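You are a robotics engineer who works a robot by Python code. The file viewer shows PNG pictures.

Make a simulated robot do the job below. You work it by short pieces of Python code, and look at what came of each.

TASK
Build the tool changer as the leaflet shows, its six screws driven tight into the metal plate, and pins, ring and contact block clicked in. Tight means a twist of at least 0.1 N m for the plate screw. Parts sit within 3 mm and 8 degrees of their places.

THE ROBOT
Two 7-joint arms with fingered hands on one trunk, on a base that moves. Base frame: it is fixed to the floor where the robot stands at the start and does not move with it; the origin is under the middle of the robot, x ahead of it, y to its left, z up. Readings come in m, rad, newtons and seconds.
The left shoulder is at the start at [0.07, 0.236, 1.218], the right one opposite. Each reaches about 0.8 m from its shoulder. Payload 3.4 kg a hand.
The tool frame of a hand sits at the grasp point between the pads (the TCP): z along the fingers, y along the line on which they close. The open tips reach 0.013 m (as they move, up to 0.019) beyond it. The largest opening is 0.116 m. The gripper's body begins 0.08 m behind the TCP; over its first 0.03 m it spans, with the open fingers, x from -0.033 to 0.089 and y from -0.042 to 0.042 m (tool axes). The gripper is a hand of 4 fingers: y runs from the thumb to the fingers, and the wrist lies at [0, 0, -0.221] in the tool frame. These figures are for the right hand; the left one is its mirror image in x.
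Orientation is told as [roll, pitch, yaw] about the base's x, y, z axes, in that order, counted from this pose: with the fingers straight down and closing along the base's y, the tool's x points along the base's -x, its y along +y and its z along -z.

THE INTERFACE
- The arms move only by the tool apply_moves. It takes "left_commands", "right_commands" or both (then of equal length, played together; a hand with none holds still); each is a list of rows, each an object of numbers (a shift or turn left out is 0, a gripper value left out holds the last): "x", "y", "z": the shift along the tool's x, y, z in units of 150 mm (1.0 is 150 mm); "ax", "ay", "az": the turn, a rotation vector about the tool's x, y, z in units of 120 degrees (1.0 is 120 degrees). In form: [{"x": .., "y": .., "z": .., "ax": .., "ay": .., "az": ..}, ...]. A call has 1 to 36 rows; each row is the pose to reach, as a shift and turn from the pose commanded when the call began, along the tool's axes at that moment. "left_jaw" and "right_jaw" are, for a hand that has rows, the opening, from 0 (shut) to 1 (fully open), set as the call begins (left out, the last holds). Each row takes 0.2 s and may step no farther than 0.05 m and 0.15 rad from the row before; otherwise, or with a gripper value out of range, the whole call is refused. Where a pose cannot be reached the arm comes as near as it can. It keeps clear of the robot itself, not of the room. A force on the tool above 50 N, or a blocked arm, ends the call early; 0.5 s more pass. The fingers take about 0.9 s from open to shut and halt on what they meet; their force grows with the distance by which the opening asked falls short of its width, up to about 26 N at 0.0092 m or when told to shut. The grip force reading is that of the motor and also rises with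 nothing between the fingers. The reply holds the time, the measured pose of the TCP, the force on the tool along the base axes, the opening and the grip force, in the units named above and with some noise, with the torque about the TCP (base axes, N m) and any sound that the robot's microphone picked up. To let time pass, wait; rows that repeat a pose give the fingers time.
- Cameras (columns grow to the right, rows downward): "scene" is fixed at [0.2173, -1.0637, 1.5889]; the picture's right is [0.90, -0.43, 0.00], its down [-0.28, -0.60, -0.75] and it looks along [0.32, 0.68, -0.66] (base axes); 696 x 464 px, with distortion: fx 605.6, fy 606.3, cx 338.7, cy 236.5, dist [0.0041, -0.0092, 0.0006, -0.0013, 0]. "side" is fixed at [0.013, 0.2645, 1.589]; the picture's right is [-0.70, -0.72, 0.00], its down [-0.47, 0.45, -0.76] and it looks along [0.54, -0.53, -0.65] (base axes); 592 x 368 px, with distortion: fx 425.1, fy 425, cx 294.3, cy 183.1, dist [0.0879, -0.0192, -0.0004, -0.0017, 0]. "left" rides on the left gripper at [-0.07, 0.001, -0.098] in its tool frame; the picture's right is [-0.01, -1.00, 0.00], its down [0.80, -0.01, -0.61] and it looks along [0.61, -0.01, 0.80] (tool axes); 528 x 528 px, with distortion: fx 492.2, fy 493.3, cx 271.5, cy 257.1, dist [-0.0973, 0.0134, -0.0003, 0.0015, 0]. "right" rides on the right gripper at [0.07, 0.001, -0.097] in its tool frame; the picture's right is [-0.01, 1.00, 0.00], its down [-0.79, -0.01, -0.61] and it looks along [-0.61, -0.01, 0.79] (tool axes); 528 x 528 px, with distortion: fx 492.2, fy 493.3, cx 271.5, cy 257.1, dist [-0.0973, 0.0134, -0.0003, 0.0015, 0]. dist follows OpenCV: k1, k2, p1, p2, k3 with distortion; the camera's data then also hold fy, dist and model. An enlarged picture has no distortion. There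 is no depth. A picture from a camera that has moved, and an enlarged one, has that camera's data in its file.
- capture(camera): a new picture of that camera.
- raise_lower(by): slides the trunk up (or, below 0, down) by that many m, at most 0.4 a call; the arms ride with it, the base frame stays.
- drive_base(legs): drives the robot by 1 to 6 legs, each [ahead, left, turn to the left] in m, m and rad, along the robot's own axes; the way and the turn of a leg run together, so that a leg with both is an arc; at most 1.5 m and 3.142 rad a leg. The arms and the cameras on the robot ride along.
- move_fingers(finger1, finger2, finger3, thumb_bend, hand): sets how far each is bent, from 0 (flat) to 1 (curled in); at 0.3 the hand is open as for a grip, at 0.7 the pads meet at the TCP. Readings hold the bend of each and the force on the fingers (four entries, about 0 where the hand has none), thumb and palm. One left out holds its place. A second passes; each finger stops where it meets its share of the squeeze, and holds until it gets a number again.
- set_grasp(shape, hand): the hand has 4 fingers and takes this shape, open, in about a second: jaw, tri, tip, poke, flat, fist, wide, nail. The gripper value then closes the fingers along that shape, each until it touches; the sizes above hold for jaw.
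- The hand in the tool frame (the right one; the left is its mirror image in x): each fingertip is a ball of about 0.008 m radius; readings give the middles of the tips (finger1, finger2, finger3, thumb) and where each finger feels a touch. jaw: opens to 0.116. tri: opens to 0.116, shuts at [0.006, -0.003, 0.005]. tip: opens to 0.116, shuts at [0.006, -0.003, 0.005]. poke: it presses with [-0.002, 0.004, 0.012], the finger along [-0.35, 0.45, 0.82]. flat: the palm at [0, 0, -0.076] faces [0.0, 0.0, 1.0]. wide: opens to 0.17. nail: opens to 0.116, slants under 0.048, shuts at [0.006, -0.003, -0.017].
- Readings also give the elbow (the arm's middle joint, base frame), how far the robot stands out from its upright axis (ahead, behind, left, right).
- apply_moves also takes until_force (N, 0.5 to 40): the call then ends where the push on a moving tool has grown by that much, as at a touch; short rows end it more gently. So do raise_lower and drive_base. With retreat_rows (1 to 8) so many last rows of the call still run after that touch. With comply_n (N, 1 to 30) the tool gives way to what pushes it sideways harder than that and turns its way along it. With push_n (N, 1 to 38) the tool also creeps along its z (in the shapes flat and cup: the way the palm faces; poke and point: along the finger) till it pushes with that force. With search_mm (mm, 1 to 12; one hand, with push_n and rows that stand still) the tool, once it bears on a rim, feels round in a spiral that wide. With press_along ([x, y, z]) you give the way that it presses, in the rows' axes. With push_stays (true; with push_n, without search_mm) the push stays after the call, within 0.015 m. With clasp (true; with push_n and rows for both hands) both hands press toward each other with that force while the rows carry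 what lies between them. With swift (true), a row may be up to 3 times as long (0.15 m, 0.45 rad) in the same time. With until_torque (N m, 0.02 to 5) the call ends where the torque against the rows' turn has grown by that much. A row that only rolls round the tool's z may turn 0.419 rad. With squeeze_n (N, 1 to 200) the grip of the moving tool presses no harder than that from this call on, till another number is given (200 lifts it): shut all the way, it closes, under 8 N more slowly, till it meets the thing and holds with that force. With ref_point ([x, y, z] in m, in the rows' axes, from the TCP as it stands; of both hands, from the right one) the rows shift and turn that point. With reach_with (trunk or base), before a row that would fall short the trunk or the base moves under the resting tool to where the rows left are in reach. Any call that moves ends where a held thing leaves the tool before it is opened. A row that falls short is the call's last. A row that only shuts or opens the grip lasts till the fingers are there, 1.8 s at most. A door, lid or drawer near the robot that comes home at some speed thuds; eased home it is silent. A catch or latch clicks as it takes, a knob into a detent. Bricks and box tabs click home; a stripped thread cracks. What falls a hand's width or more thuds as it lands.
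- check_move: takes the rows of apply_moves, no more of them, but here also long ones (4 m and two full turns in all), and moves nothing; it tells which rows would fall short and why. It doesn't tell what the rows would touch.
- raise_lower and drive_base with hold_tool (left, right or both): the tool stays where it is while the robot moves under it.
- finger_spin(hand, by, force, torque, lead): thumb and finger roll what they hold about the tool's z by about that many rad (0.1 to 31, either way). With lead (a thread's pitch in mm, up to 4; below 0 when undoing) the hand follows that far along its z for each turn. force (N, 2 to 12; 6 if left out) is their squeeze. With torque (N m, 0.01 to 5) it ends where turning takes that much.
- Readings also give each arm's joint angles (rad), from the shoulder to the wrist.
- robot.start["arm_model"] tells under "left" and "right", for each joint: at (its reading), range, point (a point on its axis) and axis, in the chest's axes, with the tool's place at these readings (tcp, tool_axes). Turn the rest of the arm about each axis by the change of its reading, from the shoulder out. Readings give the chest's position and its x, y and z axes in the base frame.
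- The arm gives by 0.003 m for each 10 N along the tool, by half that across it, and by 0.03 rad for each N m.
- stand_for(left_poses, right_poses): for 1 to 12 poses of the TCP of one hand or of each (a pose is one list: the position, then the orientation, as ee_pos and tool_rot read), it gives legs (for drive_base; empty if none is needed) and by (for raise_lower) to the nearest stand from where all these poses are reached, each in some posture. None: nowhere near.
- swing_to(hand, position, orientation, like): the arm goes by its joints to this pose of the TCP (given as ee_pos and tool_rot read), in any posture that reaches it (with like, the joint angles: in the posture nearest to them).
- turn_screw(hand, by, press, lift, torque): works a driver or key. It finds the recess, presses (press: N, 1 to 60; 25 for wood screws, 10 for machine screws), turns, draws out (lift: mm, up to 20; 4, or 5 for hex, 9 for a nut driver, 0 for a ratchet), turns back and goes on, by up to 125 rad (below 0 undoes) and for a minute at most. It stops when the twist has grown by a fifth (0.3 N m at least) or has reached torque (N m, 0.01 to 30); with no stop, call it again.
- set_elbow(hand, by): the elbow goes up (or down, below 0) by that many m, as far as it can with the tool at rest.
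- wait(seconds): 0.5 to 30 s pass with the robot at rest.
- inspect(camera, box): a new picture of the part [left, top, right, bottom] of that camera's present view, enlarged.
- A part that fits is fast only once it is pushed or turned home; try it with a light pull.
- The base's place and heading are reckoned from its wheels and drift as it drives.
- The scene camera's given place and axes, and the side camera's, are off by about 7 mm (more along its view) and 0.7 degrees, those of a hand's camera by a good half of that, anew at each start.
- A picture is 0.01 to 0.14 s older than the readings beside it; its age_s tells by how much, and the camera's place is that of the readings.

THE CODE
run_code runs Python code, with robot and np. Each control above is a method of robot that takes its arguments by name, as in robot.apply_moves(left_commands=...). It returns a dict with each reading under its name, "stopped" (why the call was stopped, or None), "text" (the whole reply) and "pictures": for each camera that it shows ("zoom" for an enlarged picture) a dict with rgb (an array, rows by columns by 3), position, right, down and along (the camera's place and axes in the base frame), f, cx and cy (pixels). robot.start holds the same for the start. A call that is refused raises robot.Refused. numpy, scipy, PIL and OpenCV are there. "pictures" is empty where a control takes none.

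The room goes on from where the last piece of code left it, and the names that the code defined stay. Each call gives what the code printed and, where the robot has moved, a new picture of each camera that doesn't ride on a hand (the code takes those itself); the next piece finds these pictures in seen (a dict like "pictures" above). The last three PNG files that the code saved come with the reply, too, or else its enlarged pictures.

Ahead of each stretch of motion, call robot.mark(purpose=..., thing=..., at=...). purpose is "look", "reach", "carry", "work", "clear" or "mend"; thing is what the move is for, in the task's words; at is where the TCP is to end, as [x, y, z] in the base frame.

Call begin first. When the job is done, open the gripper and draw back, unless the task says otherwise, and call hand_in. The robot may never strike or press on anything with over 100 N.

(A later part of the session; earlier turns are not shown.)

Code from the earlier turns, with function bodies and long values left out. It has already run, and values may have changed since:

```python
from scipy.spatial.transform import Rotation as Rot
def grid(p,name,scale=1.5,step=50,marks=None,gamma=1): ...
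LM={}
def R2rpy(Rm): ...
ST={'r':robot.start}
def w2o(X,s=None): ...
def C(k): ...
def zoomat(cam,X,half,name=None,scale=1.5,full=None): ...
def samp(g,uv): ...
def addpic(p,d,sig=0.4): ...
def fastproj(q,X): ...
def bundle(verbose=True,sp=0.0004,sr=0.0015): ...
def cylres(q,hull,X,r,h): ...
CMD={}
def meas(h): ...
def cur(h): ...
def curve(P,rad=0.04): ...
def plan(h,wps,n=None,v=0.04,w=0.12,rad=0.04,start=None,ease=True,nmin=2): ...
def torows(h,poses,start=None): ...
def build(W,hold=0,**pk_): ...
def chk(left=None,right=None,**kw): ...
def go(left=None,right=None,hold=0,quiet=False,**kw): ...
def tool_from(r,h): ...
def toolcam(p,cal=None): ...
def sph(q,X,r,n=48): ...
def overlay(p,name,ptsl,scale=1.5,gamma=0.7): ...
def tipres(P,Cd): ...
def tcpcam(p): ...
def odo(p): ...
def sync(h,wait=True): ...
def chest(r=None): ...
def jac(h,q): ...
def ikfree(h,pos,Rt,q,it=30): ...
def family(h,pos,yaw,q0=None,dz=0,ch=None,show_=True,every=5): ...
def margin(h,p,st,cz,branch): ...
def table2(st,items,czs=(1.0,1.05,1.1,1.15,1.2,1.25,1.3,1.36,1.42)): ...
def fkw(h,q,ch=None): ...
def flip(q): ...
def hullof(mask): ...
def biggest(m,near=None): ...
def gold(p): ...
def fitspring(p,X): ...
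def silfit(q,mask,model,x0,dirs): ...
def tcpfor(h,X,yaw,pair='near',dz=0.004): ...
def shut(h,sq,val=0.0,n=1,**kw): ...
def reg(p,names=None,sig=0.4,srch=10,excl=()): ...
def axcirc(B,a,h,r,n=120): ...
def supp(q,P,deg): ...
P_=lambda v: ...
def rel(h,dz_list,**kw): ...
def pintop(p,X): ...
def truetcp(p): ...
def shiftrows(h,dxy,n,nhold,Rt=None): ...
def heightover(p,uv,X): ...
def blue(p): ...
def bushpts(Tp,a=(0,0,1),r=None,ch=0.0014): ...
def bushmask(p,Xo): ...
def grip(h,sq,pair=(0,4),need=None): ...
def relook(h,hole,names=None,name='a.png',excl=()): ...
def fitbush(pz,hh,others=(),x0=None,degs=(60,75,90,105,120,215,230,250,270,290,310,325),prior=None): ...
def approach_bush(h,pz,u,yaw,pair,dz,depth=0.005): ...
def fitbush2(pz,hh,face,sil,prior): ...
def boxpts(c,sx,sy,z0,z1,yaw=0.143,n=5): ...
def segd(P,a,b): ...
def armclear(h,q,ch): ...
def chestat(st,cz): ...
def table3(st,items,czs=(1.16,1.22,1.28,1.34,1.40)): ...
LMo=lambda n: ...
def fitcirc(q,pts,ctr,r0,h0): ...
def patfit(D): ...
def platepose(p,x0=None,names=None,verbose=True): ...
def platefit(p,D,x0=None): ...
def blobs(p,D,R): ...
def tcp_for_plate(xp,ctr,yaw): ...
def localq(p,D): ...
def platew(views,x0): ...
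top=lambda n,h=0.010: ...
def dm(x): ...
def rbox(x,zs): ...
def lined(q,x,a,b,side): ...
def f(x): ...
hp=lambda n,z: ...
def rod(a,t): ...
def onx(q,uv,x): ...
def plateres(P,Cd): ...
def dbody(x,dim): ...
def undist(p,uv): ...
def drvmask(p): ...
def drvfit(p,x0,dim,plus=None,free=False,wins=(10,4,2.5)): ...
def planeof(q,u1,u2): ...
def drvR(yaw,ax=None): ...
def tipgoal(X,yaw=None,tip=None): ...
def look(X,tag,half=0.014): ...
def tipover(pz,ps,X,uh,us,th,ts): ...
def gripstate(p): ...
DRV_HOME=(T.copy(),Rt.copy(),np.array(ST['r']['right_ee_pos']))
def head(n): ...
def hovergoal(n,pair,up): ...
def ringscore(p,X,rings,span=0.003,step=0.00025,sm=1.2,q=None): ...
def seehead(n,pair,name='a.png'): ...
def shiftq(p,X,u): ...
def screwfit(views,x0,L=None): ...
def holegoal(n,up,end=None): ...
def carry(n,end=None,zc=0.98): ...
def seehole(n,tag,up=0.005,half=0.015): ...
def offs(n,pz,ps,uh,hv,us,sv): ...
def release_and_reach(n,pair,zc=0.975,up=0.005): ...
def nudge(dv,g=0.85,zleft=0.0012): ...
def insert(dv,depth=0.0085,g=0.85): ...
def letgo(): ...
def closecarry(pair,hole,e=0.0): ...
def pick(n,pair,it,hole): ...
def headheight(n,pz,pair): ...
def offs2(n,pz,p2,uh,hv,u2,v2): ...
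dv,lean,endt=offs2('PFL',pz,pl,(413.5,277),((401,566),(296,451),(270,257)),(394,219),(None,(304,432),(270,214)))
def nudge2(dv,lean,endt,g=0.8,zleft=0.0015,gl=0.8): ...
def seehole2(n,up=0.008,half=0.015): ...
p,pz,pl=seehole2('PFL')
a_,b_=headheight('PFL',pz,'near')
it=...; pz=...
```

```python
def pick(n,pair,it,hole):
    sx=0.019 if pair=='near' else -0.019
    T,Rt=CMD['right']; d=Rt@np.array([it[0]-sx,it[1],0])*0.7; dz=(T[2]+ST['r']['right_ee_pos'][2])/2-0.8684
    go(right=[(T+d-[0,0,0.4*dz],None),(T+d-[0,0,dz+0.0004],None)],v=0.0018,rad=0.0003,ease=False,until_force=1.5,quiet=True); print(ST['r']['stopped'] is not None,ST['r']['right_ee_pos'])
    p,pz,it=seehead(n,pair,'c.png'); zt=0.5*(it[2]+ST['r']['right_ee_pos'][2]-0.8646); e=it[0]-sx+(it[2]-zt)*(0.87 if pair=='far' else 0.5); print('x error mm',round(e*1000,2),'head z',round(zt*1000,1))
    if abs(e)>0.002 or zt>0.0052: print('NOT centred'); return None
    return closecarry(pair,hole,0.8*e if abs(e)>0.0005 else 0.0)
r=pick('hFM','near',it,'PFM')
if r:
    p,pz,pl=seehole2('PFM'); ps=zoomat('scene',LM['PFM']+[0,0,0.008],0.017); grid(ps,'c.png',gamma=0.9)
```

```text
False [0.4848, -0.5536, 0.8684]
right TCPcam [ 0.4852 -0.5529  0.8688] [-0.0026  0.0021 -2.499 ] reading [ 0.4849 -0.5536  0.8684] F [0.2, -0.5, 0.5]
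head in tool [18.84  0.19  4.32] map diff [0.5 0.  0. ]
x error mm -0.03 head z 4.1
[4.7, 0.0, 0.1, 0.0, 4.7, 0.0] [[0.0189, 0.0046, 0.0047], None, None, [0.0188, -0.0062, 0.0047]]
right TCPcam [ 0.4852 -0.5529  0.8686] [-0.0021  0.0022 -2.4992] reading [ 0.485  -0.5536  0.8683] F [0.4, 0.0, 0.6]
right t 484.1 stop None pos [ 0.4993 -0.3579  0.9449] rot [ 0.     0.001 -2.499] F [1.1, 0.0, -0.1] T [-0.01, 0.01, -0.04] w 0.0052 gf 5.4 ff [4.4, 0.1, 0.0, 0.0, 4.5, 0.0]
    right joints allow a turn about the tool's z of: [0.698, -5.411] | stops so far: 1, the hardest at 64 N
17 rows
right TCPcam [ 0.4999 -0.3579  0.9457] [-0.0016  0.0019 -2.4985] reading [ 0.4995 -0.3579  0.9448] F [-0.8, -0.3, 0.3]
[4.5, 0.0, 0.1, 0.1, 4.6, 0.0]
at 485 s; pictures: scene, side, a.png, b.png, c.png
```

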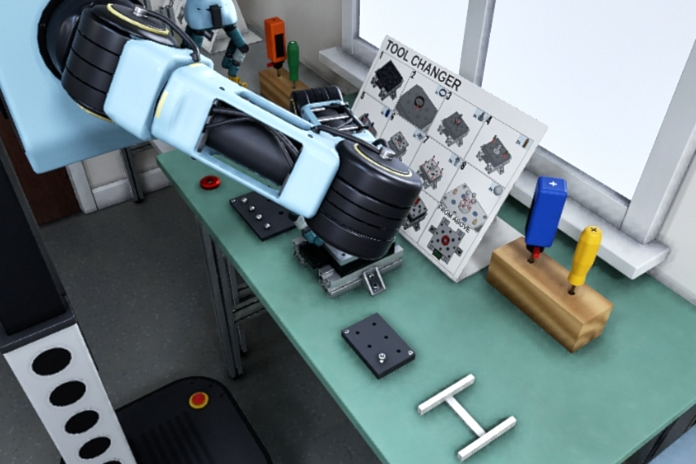

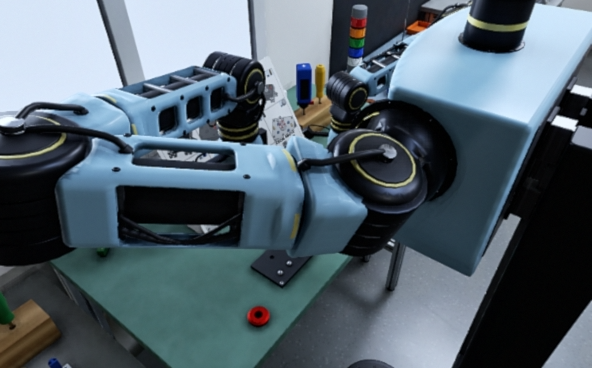

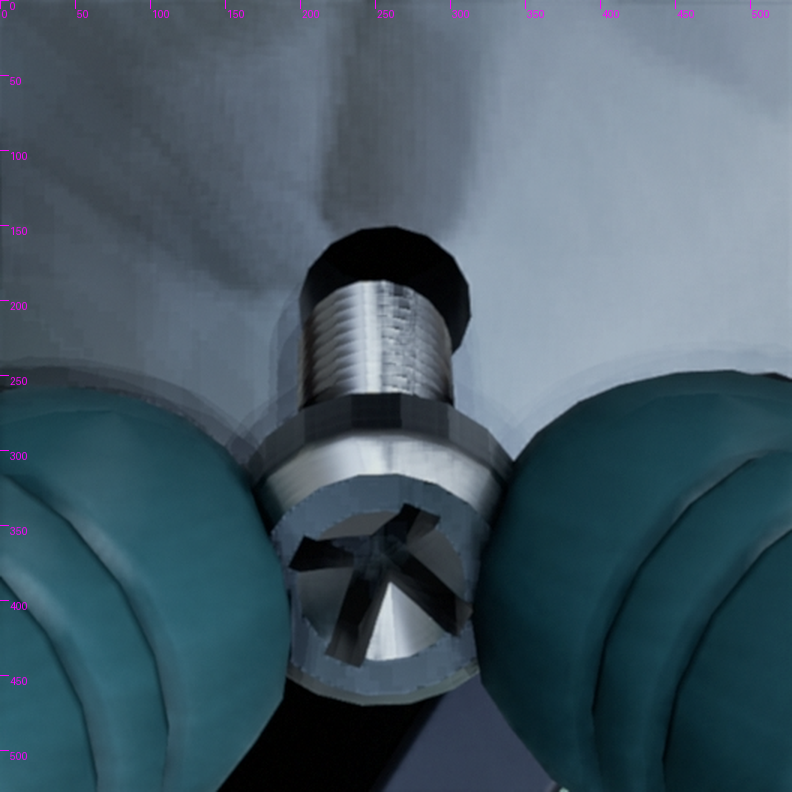

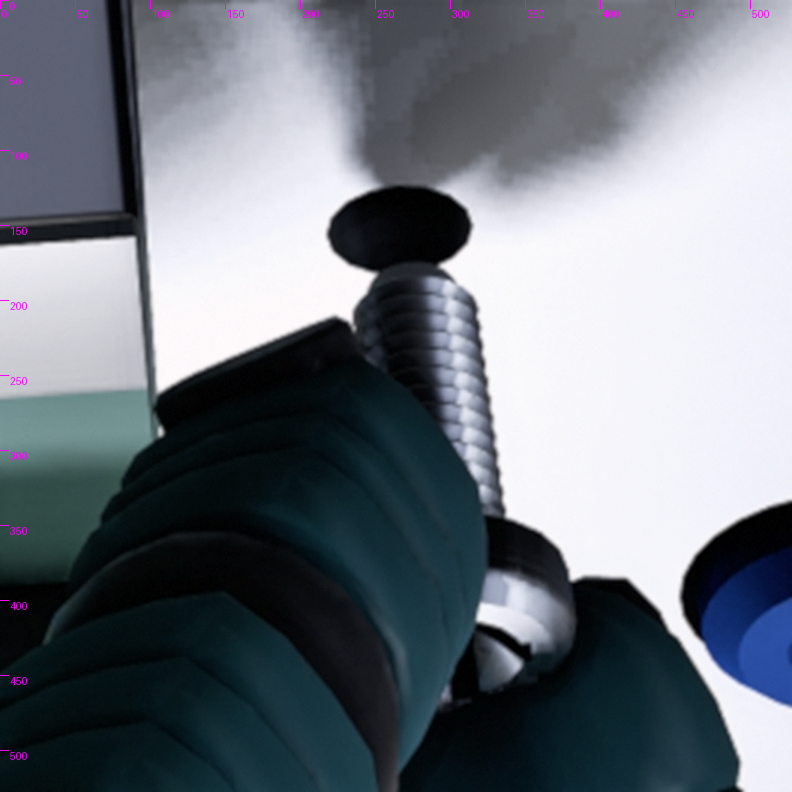

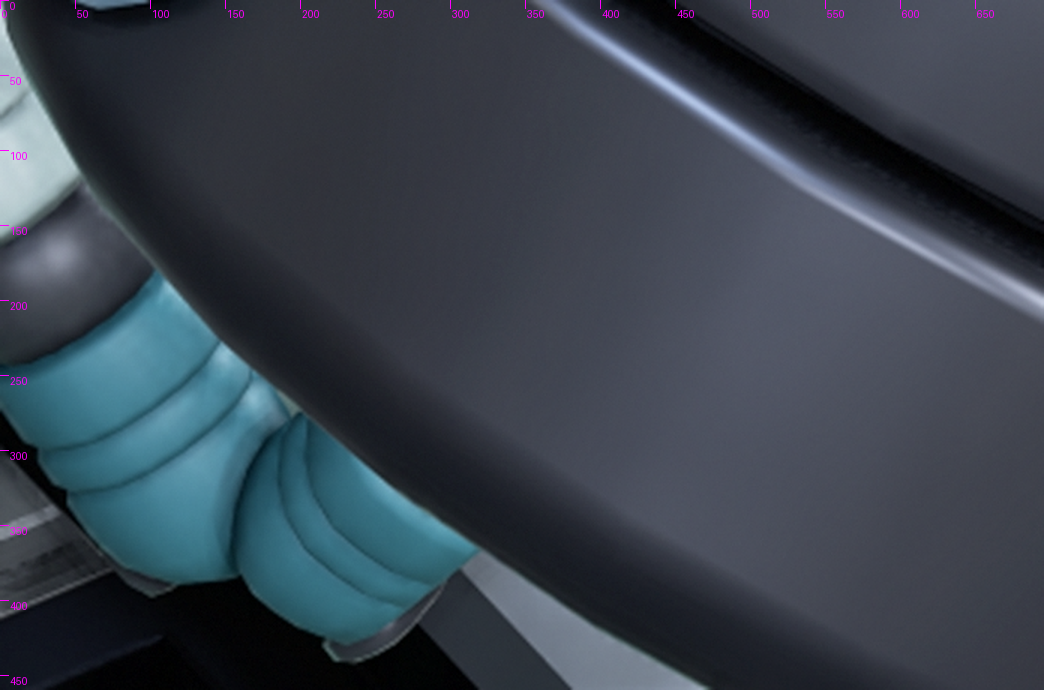

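```python
dv,lean,endt=offs2('PFM',pz,pl,(385,304),((381,586),(302,453),(270,281)),(400,229),(None,(354,480),(270,262)))
if np.hypot(*dv[:2])<0.001 and np.hypot(*lean[:2])<0.04:
    r=insert(dv,depth=0.008,g=0.6)
    p,pz,pl=seehole2('PFM'); print(ST['r']['right_mean force'])
    a_,b_=headheight('PFM',pz,'near'); print('head-hole',np.round(a_*1000,1),'in tool',np.round(b_*1000,1))
else:
    nudge2(dv,lean,endt,g=0.7); p,pz,pl=seehole2('PFM')
```

```text
screw lean [-3. -5.] len 19.79 res [-0.1  0.1  0.3 -2.4 -2.3  1.7 -0.  -0.1 -0.1]
end-hole [0.11 0.45 3.79] end in tool [19.7 -0.1 24.3] head in tool [19.7 -0.1  4.5]
right t 486.9 stop None pos [ 0.5007 -0.3612  0.9326] rot [ 0.     0.002 -2.501] F [0.2, -0.8, 0.2] T [-0.03, -0.02, -0.04] w 0.0035 gf 4.9 ff [6.2, 0.0, 0.1, 0.1, 4.6, 0.0]
    right joints allow a turn about the tool's z of: [0.698, -5.585] | stops so far: 1, the hardest at 64 N
right TCPcam [ 0.4995 -0.3595  0.9316] [-0.0018  0.0026 -2.5   ] reading [ 0.5006 -0.3612  0.9326] F [0.9, -1.0, 0.8]
[6.5, 0.1, 0.1, 0.0, 4.6, 0.0]
[0.57, -1.64, 0.64]
head-hole [ 0.3 -0.4  9.8] in tool [20.5 -0.   4.1]
at 487 s; pictures: scene, side, a.png, b.png
```

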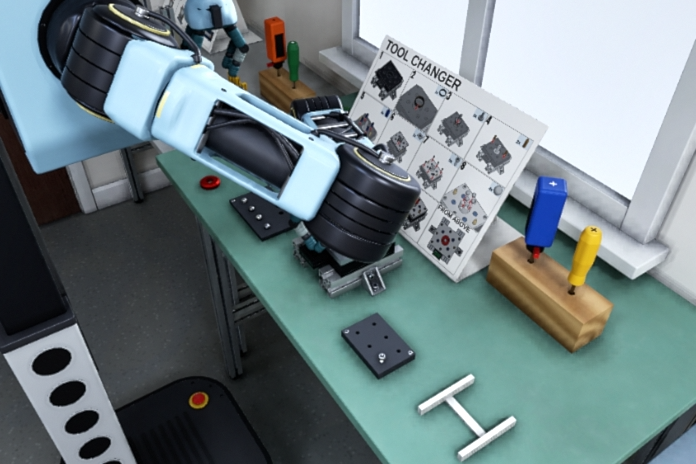

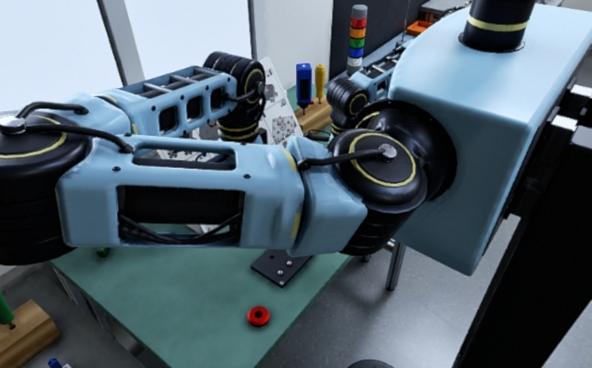

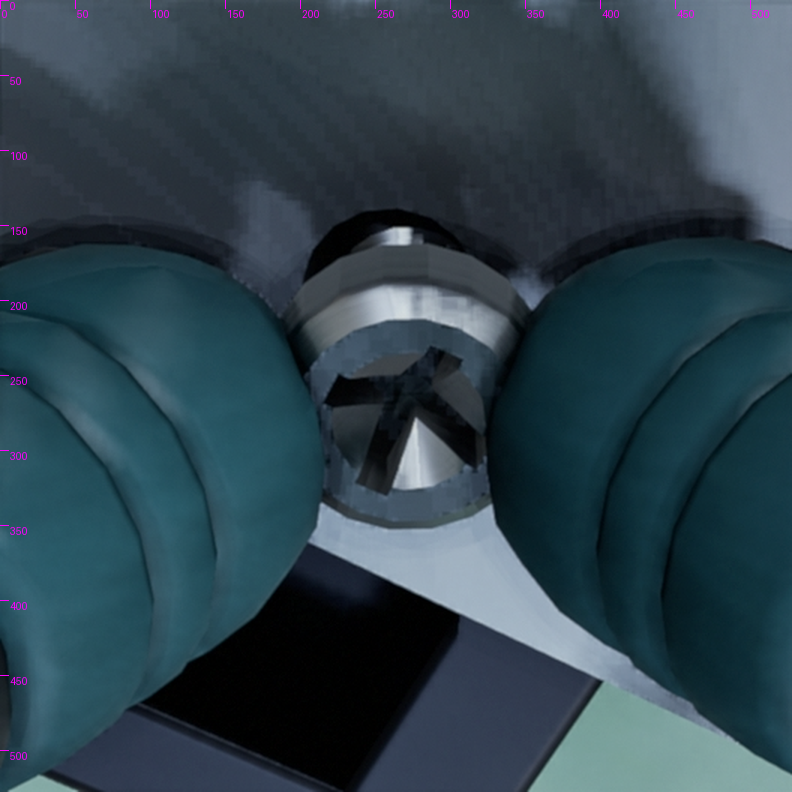

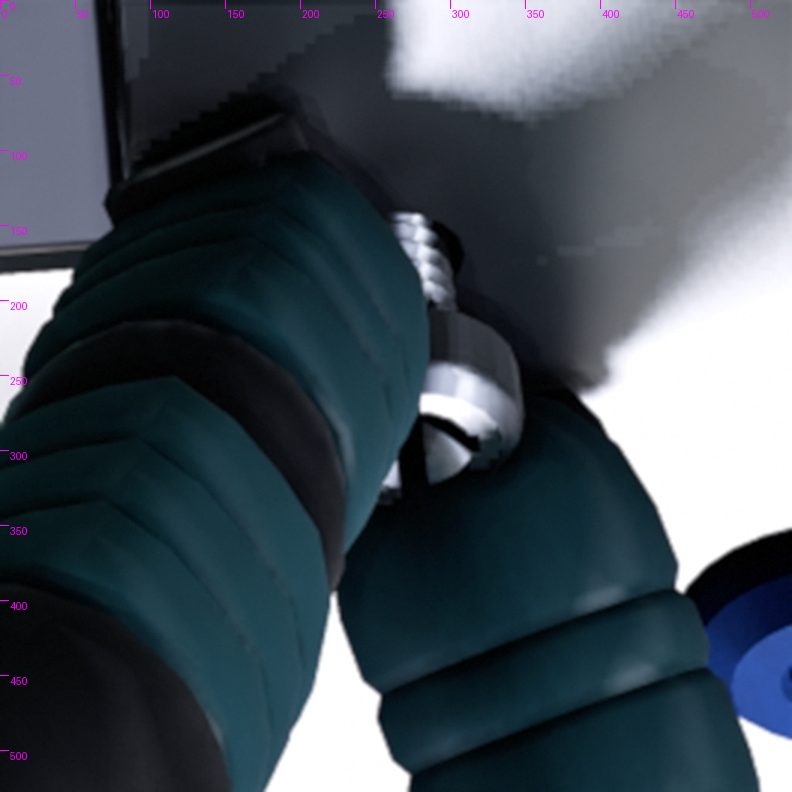

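```python
letgo(); release_and_reach('hFR','near'); p,pz,it=seehead('hFR','near','c.png')
assert abs(it[0]-0.019)<0.0035 and abs(it[1])<0.0035
r=pick('hFR','near',it,'PFR')
if r:
    p,pz,pl=seehole2('PFR'); pp=zoomat('left',LM['PFM']+[0,0,0.008],0.06); grid(pp,'c.png',gamma=0.9)
```

```text
open 0.02 [0.1, 0.0, 0.1, 0.1, 0.1, 0.1] None
right t 491.6 stop None pos [ 0.4873 -0.585   0.8755] rot [ 0.002 -0.004 -2.499] F [-0.7, -0.2, -0.8] T [0.0, -0.01, -0.02] w 0.0195 gf 0.0 ff [0.0, 0.1, 0.0, 0.0, 0.0, 0.0]
    right joints allow a turn about the tool's z of: [1.222, -4.712] | stops so far: 1, the hardest at 64 N
13 rows, err [-1.8 -0.1  2.3]
right TCPcam [ 0.4887 -0.5847  0.8766] [ 0.0008 -0.0053 -2.4973] reading [ 0.4873 -0.5849  0.8754] F [-0.5, 0.2, -0.1]
head in tool [19.94  0.67 11.63] map diff [0.7 0.2 0. ]
True [0.4896, -0.5856, 0.8695]
right TCPcam [ 0.4906 -0.5853  0.8682] [ 0.0027 -0.0077 -2.5001] reading [ 0.4898 -0.5855  0.8694] F [0.2, -0.2, 0.9]
head in tool [18.85 -0.39  3.26] map diff [ 1.1 -0.3  0. ]
x error mm -0.53 head z 4.0
[3.6, 0.0, 0.0, 0.0, 3.8, 0.1] [[0.0201, 0.0052, 0.0053], None, None, [0.0188, -0.0045, 0.0054]]
right TCPcam [ 0.4889 -0.5857  0.8687] [ 0.0021 -0.0066 -2.498 ] reading [ 0.4889 -0.5864  0.8683] F [-0.7, 0.4, 0.2]
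right t 500.2 stop None pos [ 0.5062 -0.4123  0.9458] rot [ 0.003  0.004 -2.507] F [-0.1, 0.4, -0.3] T [-0.01, 0.03, 0.01] w 0.0061 gf 5.0 ff [3.7, 0.1, 0.0, 0.1, 3.5, 0.0]
    right joints allow a turn about the tool's z of: [0.873, -5.236] | stops so far: 1, the hardest at 64 N
17 rows
right TCPcam [ 0.5049 -0.4099  0.9449] [ 0.0015  0.0031 -2.5061] reading [ 0.5062 -0.4124  0.9458] F [-0.3, -0.8, 0.3]
[3.7, 0.0, 0.0, 0.0, 3.6, 0.0]
at 501 s; pictures: scene, side, a.png, b.png, c.png
```

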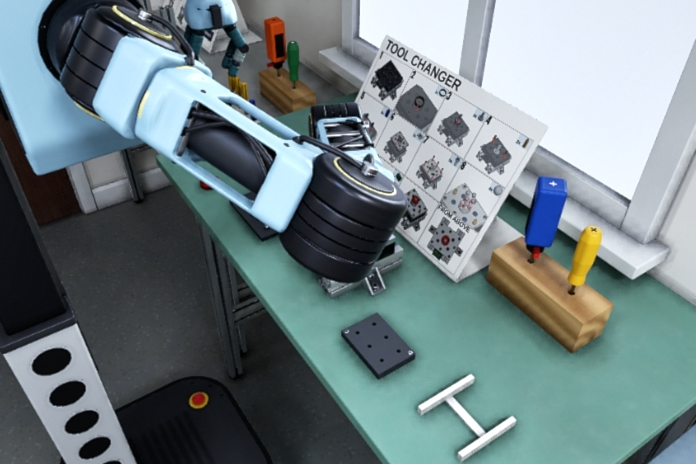

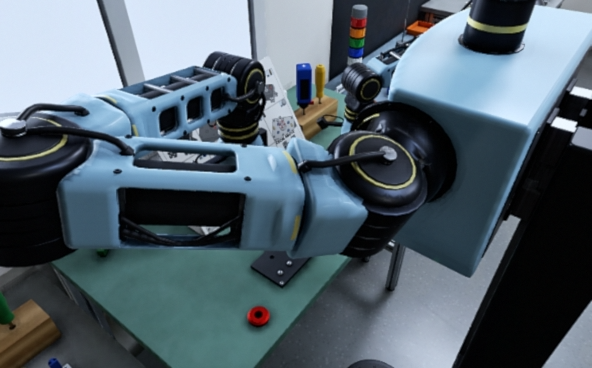

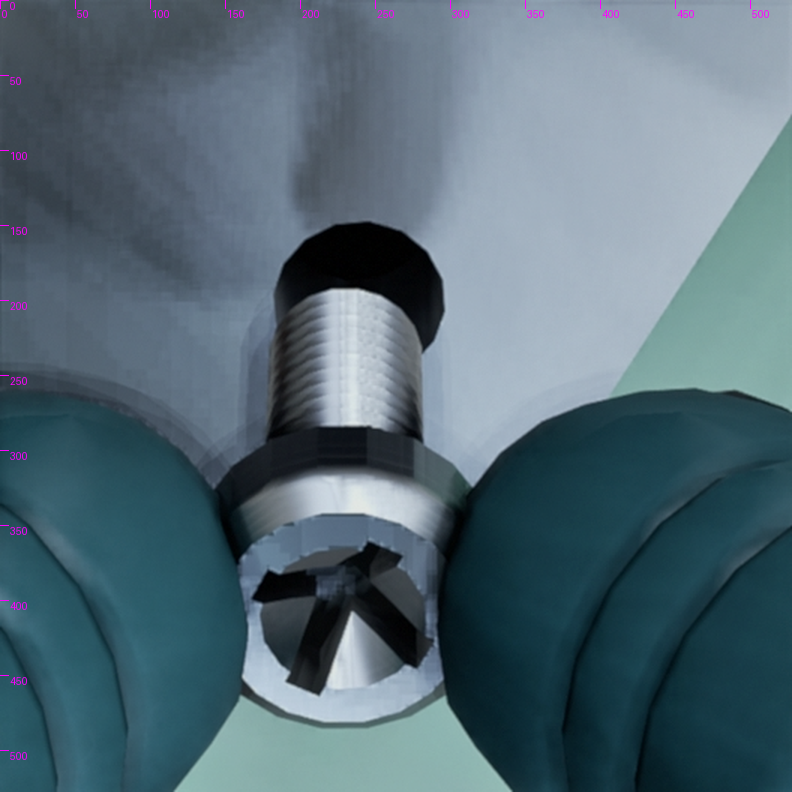

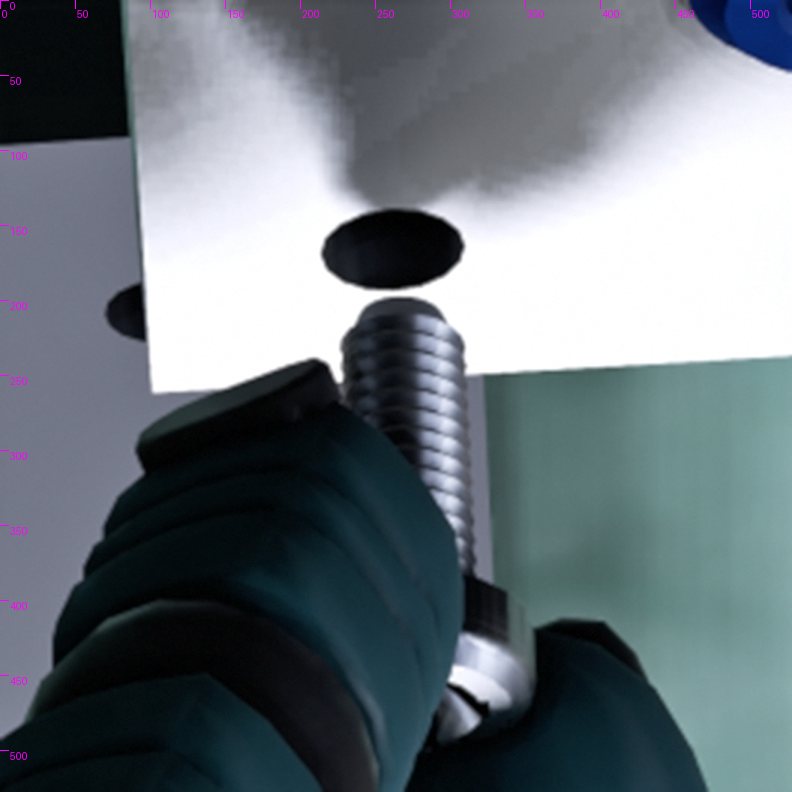

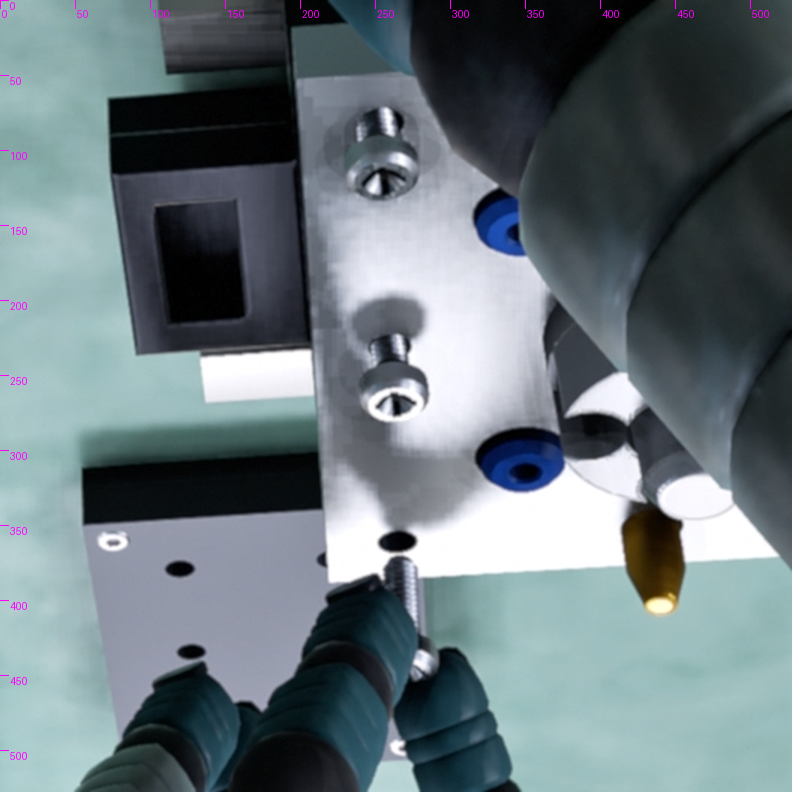

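```python
dv,lean,endt=offs2('PFR',pz,pl,(360,299),((343,618),(271,422),(270,288)),(393,249),(None,(342,464),(270,297)))
print(dv,lean,endt)
```

```text
screw lean [-61. -19.] len 19.79 res [-0.   0.1  0.3 -1.9 -1.9  1.2 -0.6 -0.2 -0.1]
end-hole [-0.21  0.55  4.31] end in tool [20.4  1.1 23.1] head in tool [19.2  0.7  3.4]
[-0.0002  0.0006  0.0043] [-0.0604 -0.0189  0.9975] [0.0204 0.0011 0.0231]
at 501 s; pictures: none, as the robot has not moved
```

```python
T,Rt=CMD['right']; robot.mark(purpose='carry',thing='screw',at=[float(v) for v in T-[0,0,0.003]])
r=nudge2(dv,lean,endt,g=0.7); print(r['stopped'])
p,pz,pl=seehole2('PFR')
```

```text
None
right TCPcam [ 0.5084 -0.4107  0.9422] [-0.0126 -0.0403 -2.5053] reading [ 0.5076 -0.4114  0.9432] F [0.6, -0.6, -0.9]
[3.6, 0.0, 0.1, 0.1, 3.5, 0.0]
at 503 s; pictures: scene, side, a.png, b.png
```

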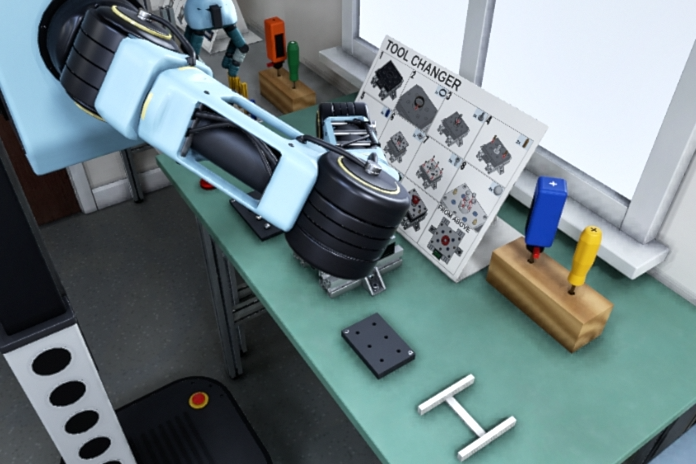

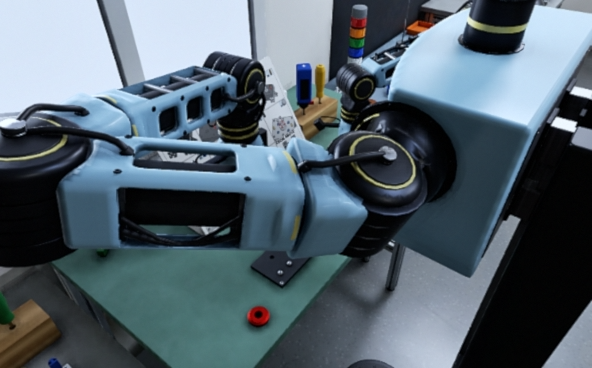

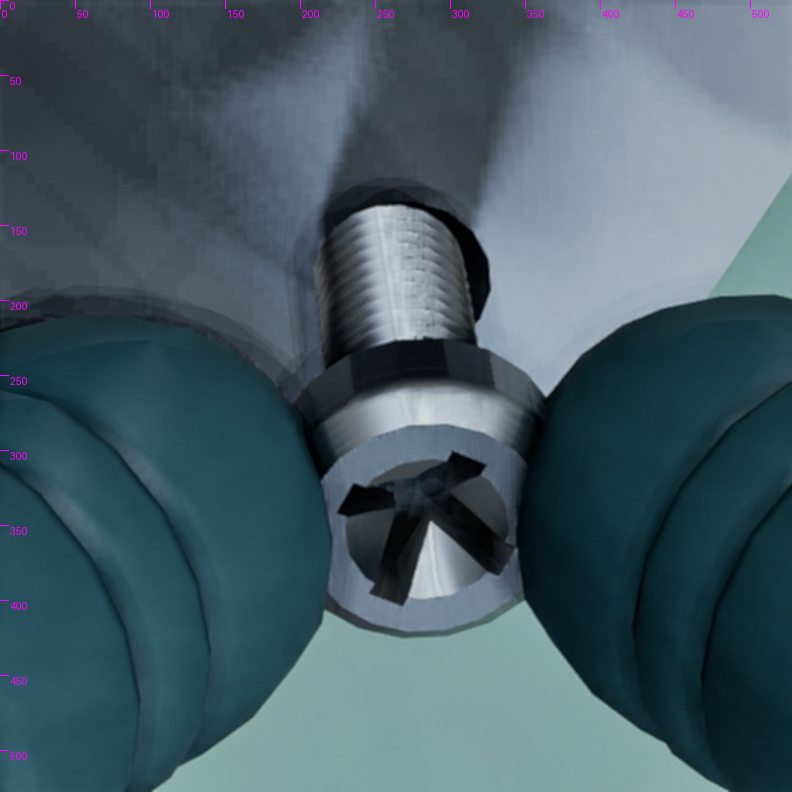

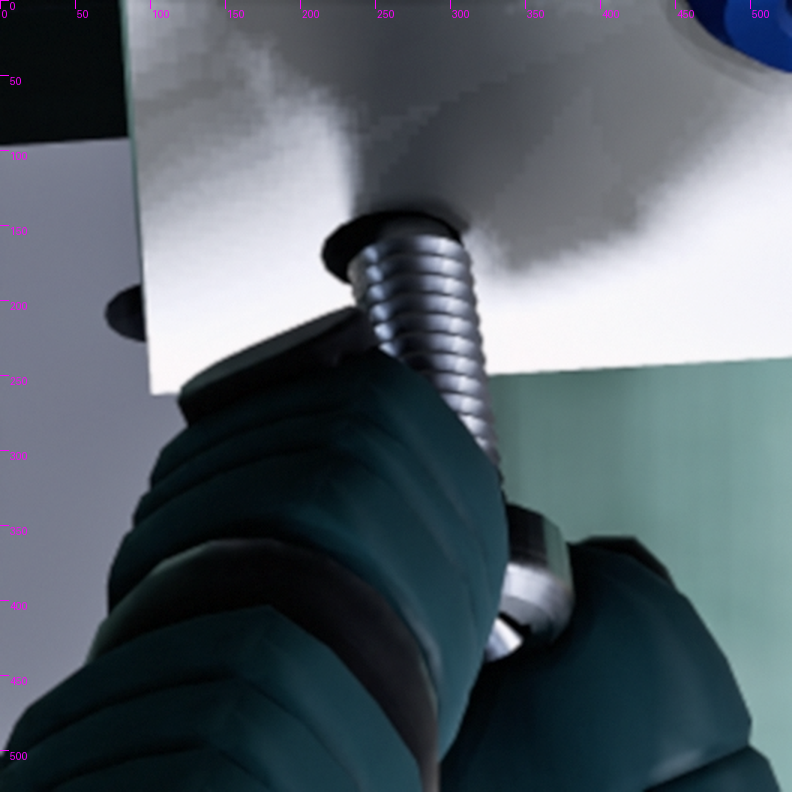

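```python
dv,lean,endt=offs2('PFR',pz,pl,(404,286),((428,531),(315,472),(310,205)),(394,255),(None,(350,472),(310,217)))
print(dv,lean)
```

```text
screw lean [910. 524.] len 19.82 res [  0.2   0.4  -8.1 -13.3  -2.3  11.3   9.1   5.2   0.2]
end-hole [-2.44 -0.81 23.89] end in tool [15.5 -0.3  0.2] head in tool [ 29.2   1.2 -14. ]
[-0.0024 -0.0008  0.0239] [0.6281 0.3615 0.6905]
at 503 s; pictures: none, as the robot has not moved
```

```python
dv,lean,endt=offs2('PFR',pz,pl,(404,286),((428,531),(315,472),(270,205)),(394,255),(None,(350,472),(270,217)))
print(dv,lean)
if np.hypot(*dv[:2])<0.001 and np.hypot(*lean[:2])<0.05:
    r=insert(dv,depth=0.008,g=0.7); print(r['stopped'])
    p,pz,pl=seehole2('PFR'); print(headheight('PFR',pz,'near'))
```

```text
screw lean [ 25. -68.] len 19.8 res [-0.   0.   0.1 -0.7 -0.6  0.5  0.2 -0.7 -0. ]
end-hole [ 0.58  1.   -0.22] end in tool [20.   0.3 24.2] head in tool [18.8  1.5  4.5]
[ 0.0006  0.001  -0.0002] [ 0.0245 -0.0678  0.9973]
at 503 s; pictures: none, as the robot has not moved
```

```python
p=sync('right'); Xw=LM['PFR']+[0,0,0.002]
pz2=zoomat('right',Xw,0.008,full=p); pl2=zoomat('left',Xw,0.010)
grid(pz2,'a.png',gamma=0.55); grid(pl2,'b.png',gamma=0.55); grid(p,'c.png',gamma=0.8)
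print(ST['r']['right_force'] if 'right_force' in ST['r'] else [k for k in ST['r'] if 'force' in k])
```

```text
right TCPcam [ 0.5084 -0.4108  0.9421] [-0.0126 -0.0404 -2.5054] reading [ 0.5076 -0.4114  0.9432] F [0.3, 0.0, -0.3]
[0.3, 0.0, -0.3]
at 503 s; pictures: scene, side, a.png, b.png, c.png
```

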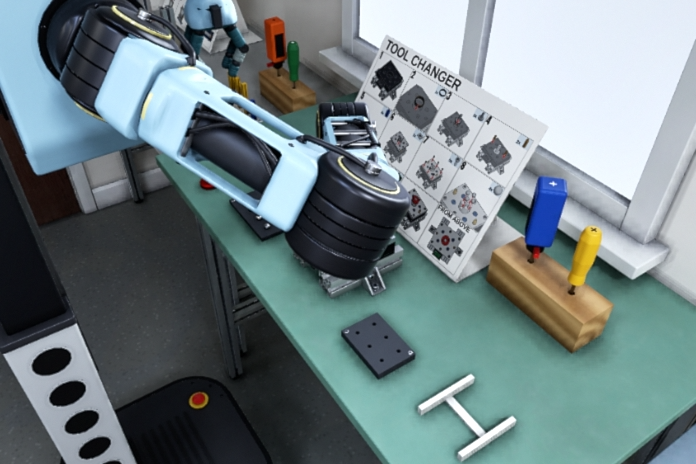

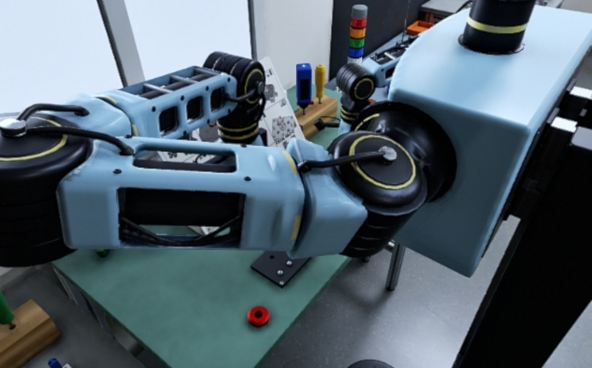

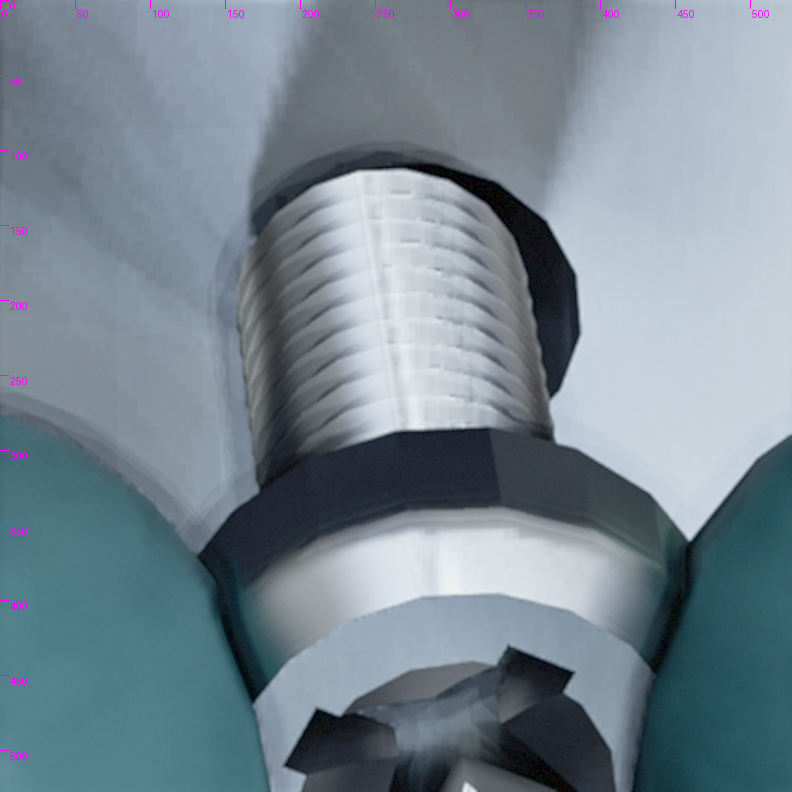

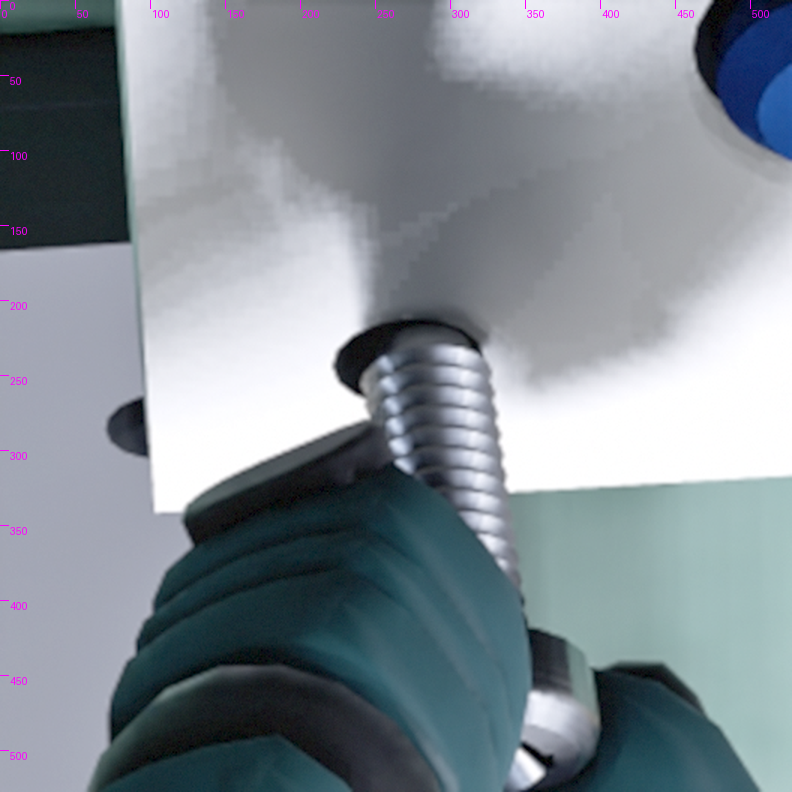

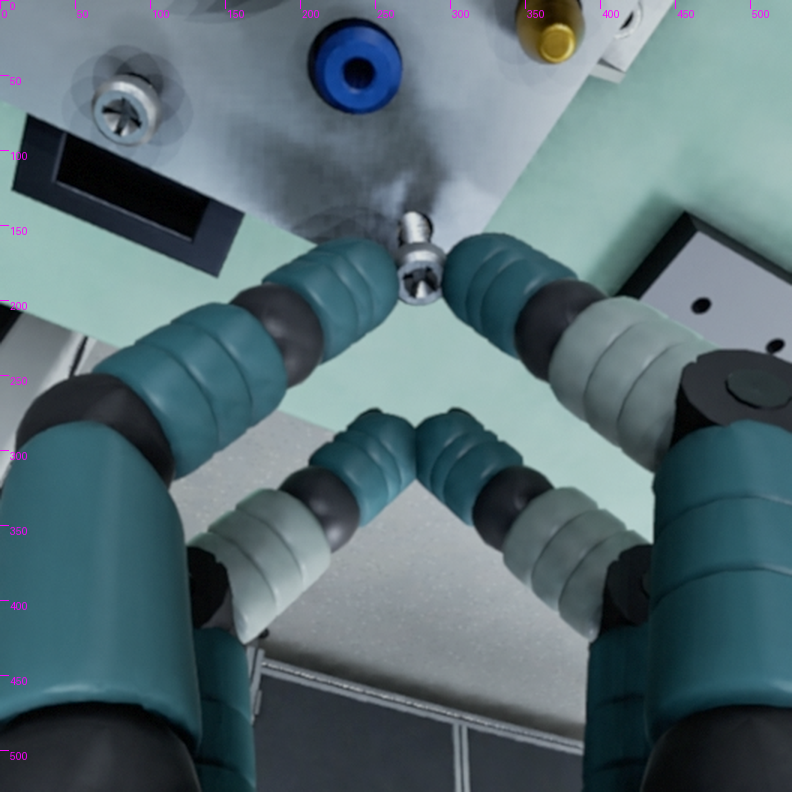

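```python
dv=np.array([0.00058,0.0009,0.0003])
r=insert(dv,depth=0.008,g=0.85); print(r['stopped'])
p,pz,pl=seehole2('PFR'); print(headheight('PFR',pz,'near'))
```

```text
right t 505.3 stop None pos [ 0.5087 -0.4119  0.9341] rot [-0.009 -0.039 -2.504] F [-0.3, 0.1, -0.7] T [0.0, -0.02, 0.0] w 0.0056 gf 5.2 ff [4.0, 0.0, 0.0, 0.1, 4.7, 0.0]
    right joints allow a turn about the tool's z of: [0.873, -5.236] | stops so far: 1, the hardest at 64 N
None
right TCPcam [ 0.5089 -0.4113  0.9331] [-0.0118 -0.0388 -2.5047] reading [ 0.5087 -0.4119  0.934 ] F [-0.7, -0.3, 0.3]
[3.9, 0.0, 0.0, 0.0, 4.8, 0.0]
(array([ 0.0019, -0.0005,  0.0113]), array([0.0189, 0.001 , 0.0033]))
at 506 s; pictures: scene, side, a.png, b.png
```

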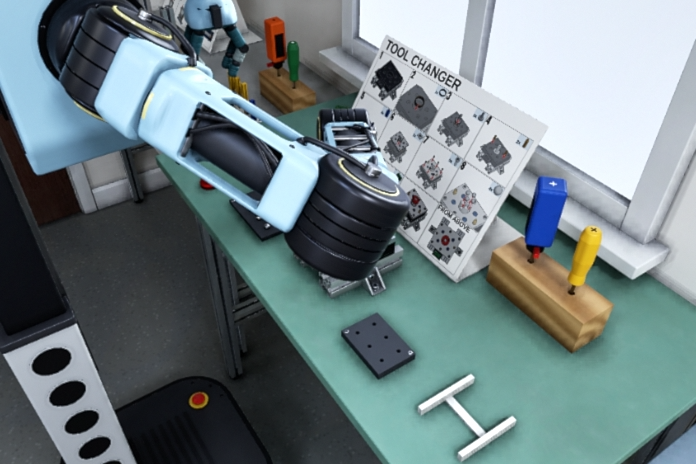

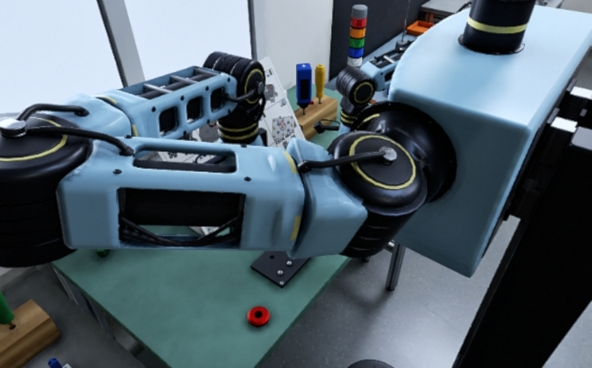

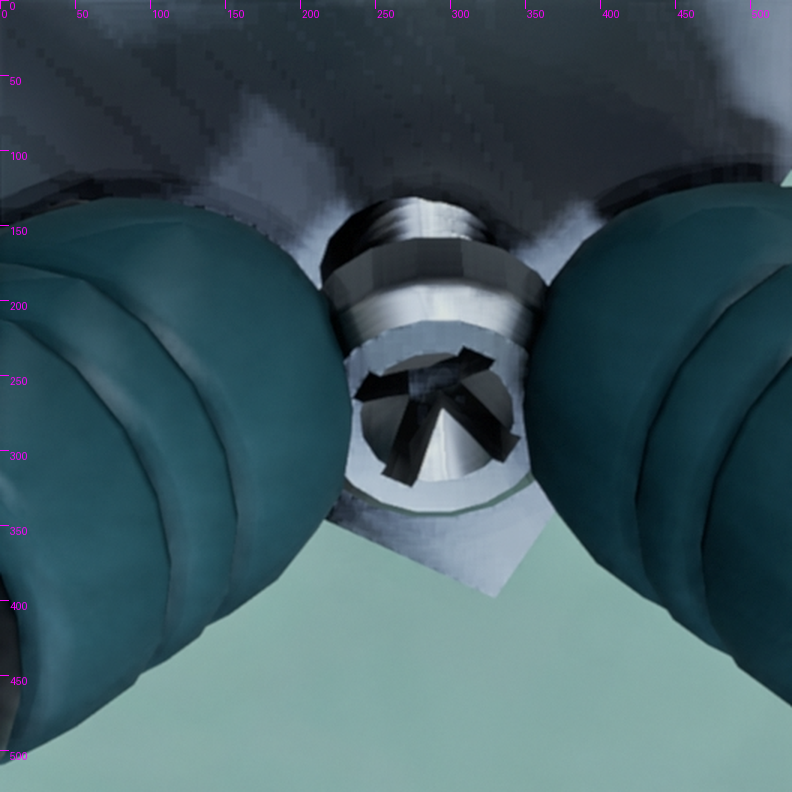

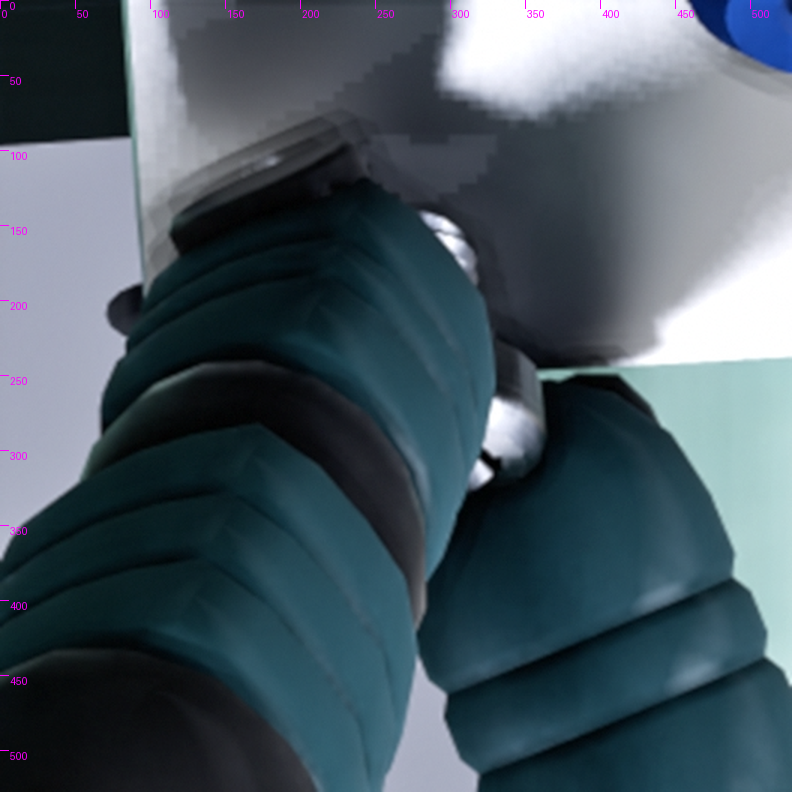

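```python
print(DRV_HOME)
letgo()
T,Rt=cur('right')
H=np.array([0.7996,-0.5379,1.09])
W1=[(T+[0,0,0.02],[0,0,-2.5]),(T+[0.005,-0.008,0.06],[0,0,-2.52])]
W2=[(np.array([0.58,-0.48,1.07]),[0,0,-2.7]),(np.array([0.70,-0.545,1.105]),[0,0,-2.95]),(H,[0,0,-3.0])]
print(chk(right=W1+W2))
robot.mark(purpose='clear',thing='screw',at=[float(v) for v in W1[-1][0]])
r=go(right=W1,v=0.015,quiet=True); print(r['stopped'])
pl=zoomat('left',LM['PFR']+[0,0.03,0.005],0.05); grid(pl,'b.png',gamma=0.9)
robot.mark(purpose='reach',thing='electric driver',at=[float(v) for v in H])
r=go(right=W2,right_jaw=0.5)
p=sync('right'); grid(p,'c.png',gamma=0.8)
```

```text
(array([ 0.7996, -0.5379,  0.9877]), array([[ 0.9898,  0.1418, -0.0112],
       [ 0.1419, -0.9899,  0.006 ],
       [-0.0103, -0.0076, -0.9999]]), array([ 0.7996, -0.5379,  0.9857]))
open 0.0182 [0.0, 0.0, 0.1, 0.0, 0.1, 0.0] None
13 rows: every row is in reach
right fingertips at the last pose, as now bent (base frame): [[0.82, -0.554, 1.085], [0.783, -0.558, 1.086], [0.778, -0.524, 1.085], [0.816, -0.519, 1.085]]
{'stopped': None, 'text': 'every row is in reach\nright fingertips at the last pose, as now bent (base frame): [[0.82, -0.554, 1.085], [0.783, -0.558, 1.086], [0.778, -0.524, 1.085], [0.816, -0.519, 1.085]]', 'every row is in reach': '', 'right fingertips at the last pose, as now bent (base frame)': [[0.82, -0.554, 1.085], [0.783, -0.558, 1.086], [0.778, -0.524, 1.085], [0.816, -0.519, 1.085]], 'pictures': {}}
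None
right t 512.7 stop None pos [ 0.8007 -0.5384  1.0917] rot [ 0.002 -0.005 -3.   ] F [-0.2, -0.8, 0.8] T [0.01, -0.02, -0.01] w 0.0579 gf 0.0 ff [0.1, 0.0, 0.0, 0.0, 0.0, 0.0]
    right joints allow a turn about the tool's z of: [1.396, -4.538] | stops so far: 1, the hardest at 64 N
    err mm [ 1.1 -0.5  1.7] mrad [-2.7  4.7  0. ] q [1.405, 0.696, -1.206, 0.78, 1.297, -1.66, 1.627] elb [0.4961, -0.571, 1.2981] chest z 1.3247
right TCPcam [ 0.8003 -0.5383  1.0923] [-0.0005 -0.0068 -2.999 ] reading [ 0.8006 -0.5386  1.0916] F [0.4, -0.3, 0.4]
at 513 s; pictures: scene, side, b.png, c.png
```

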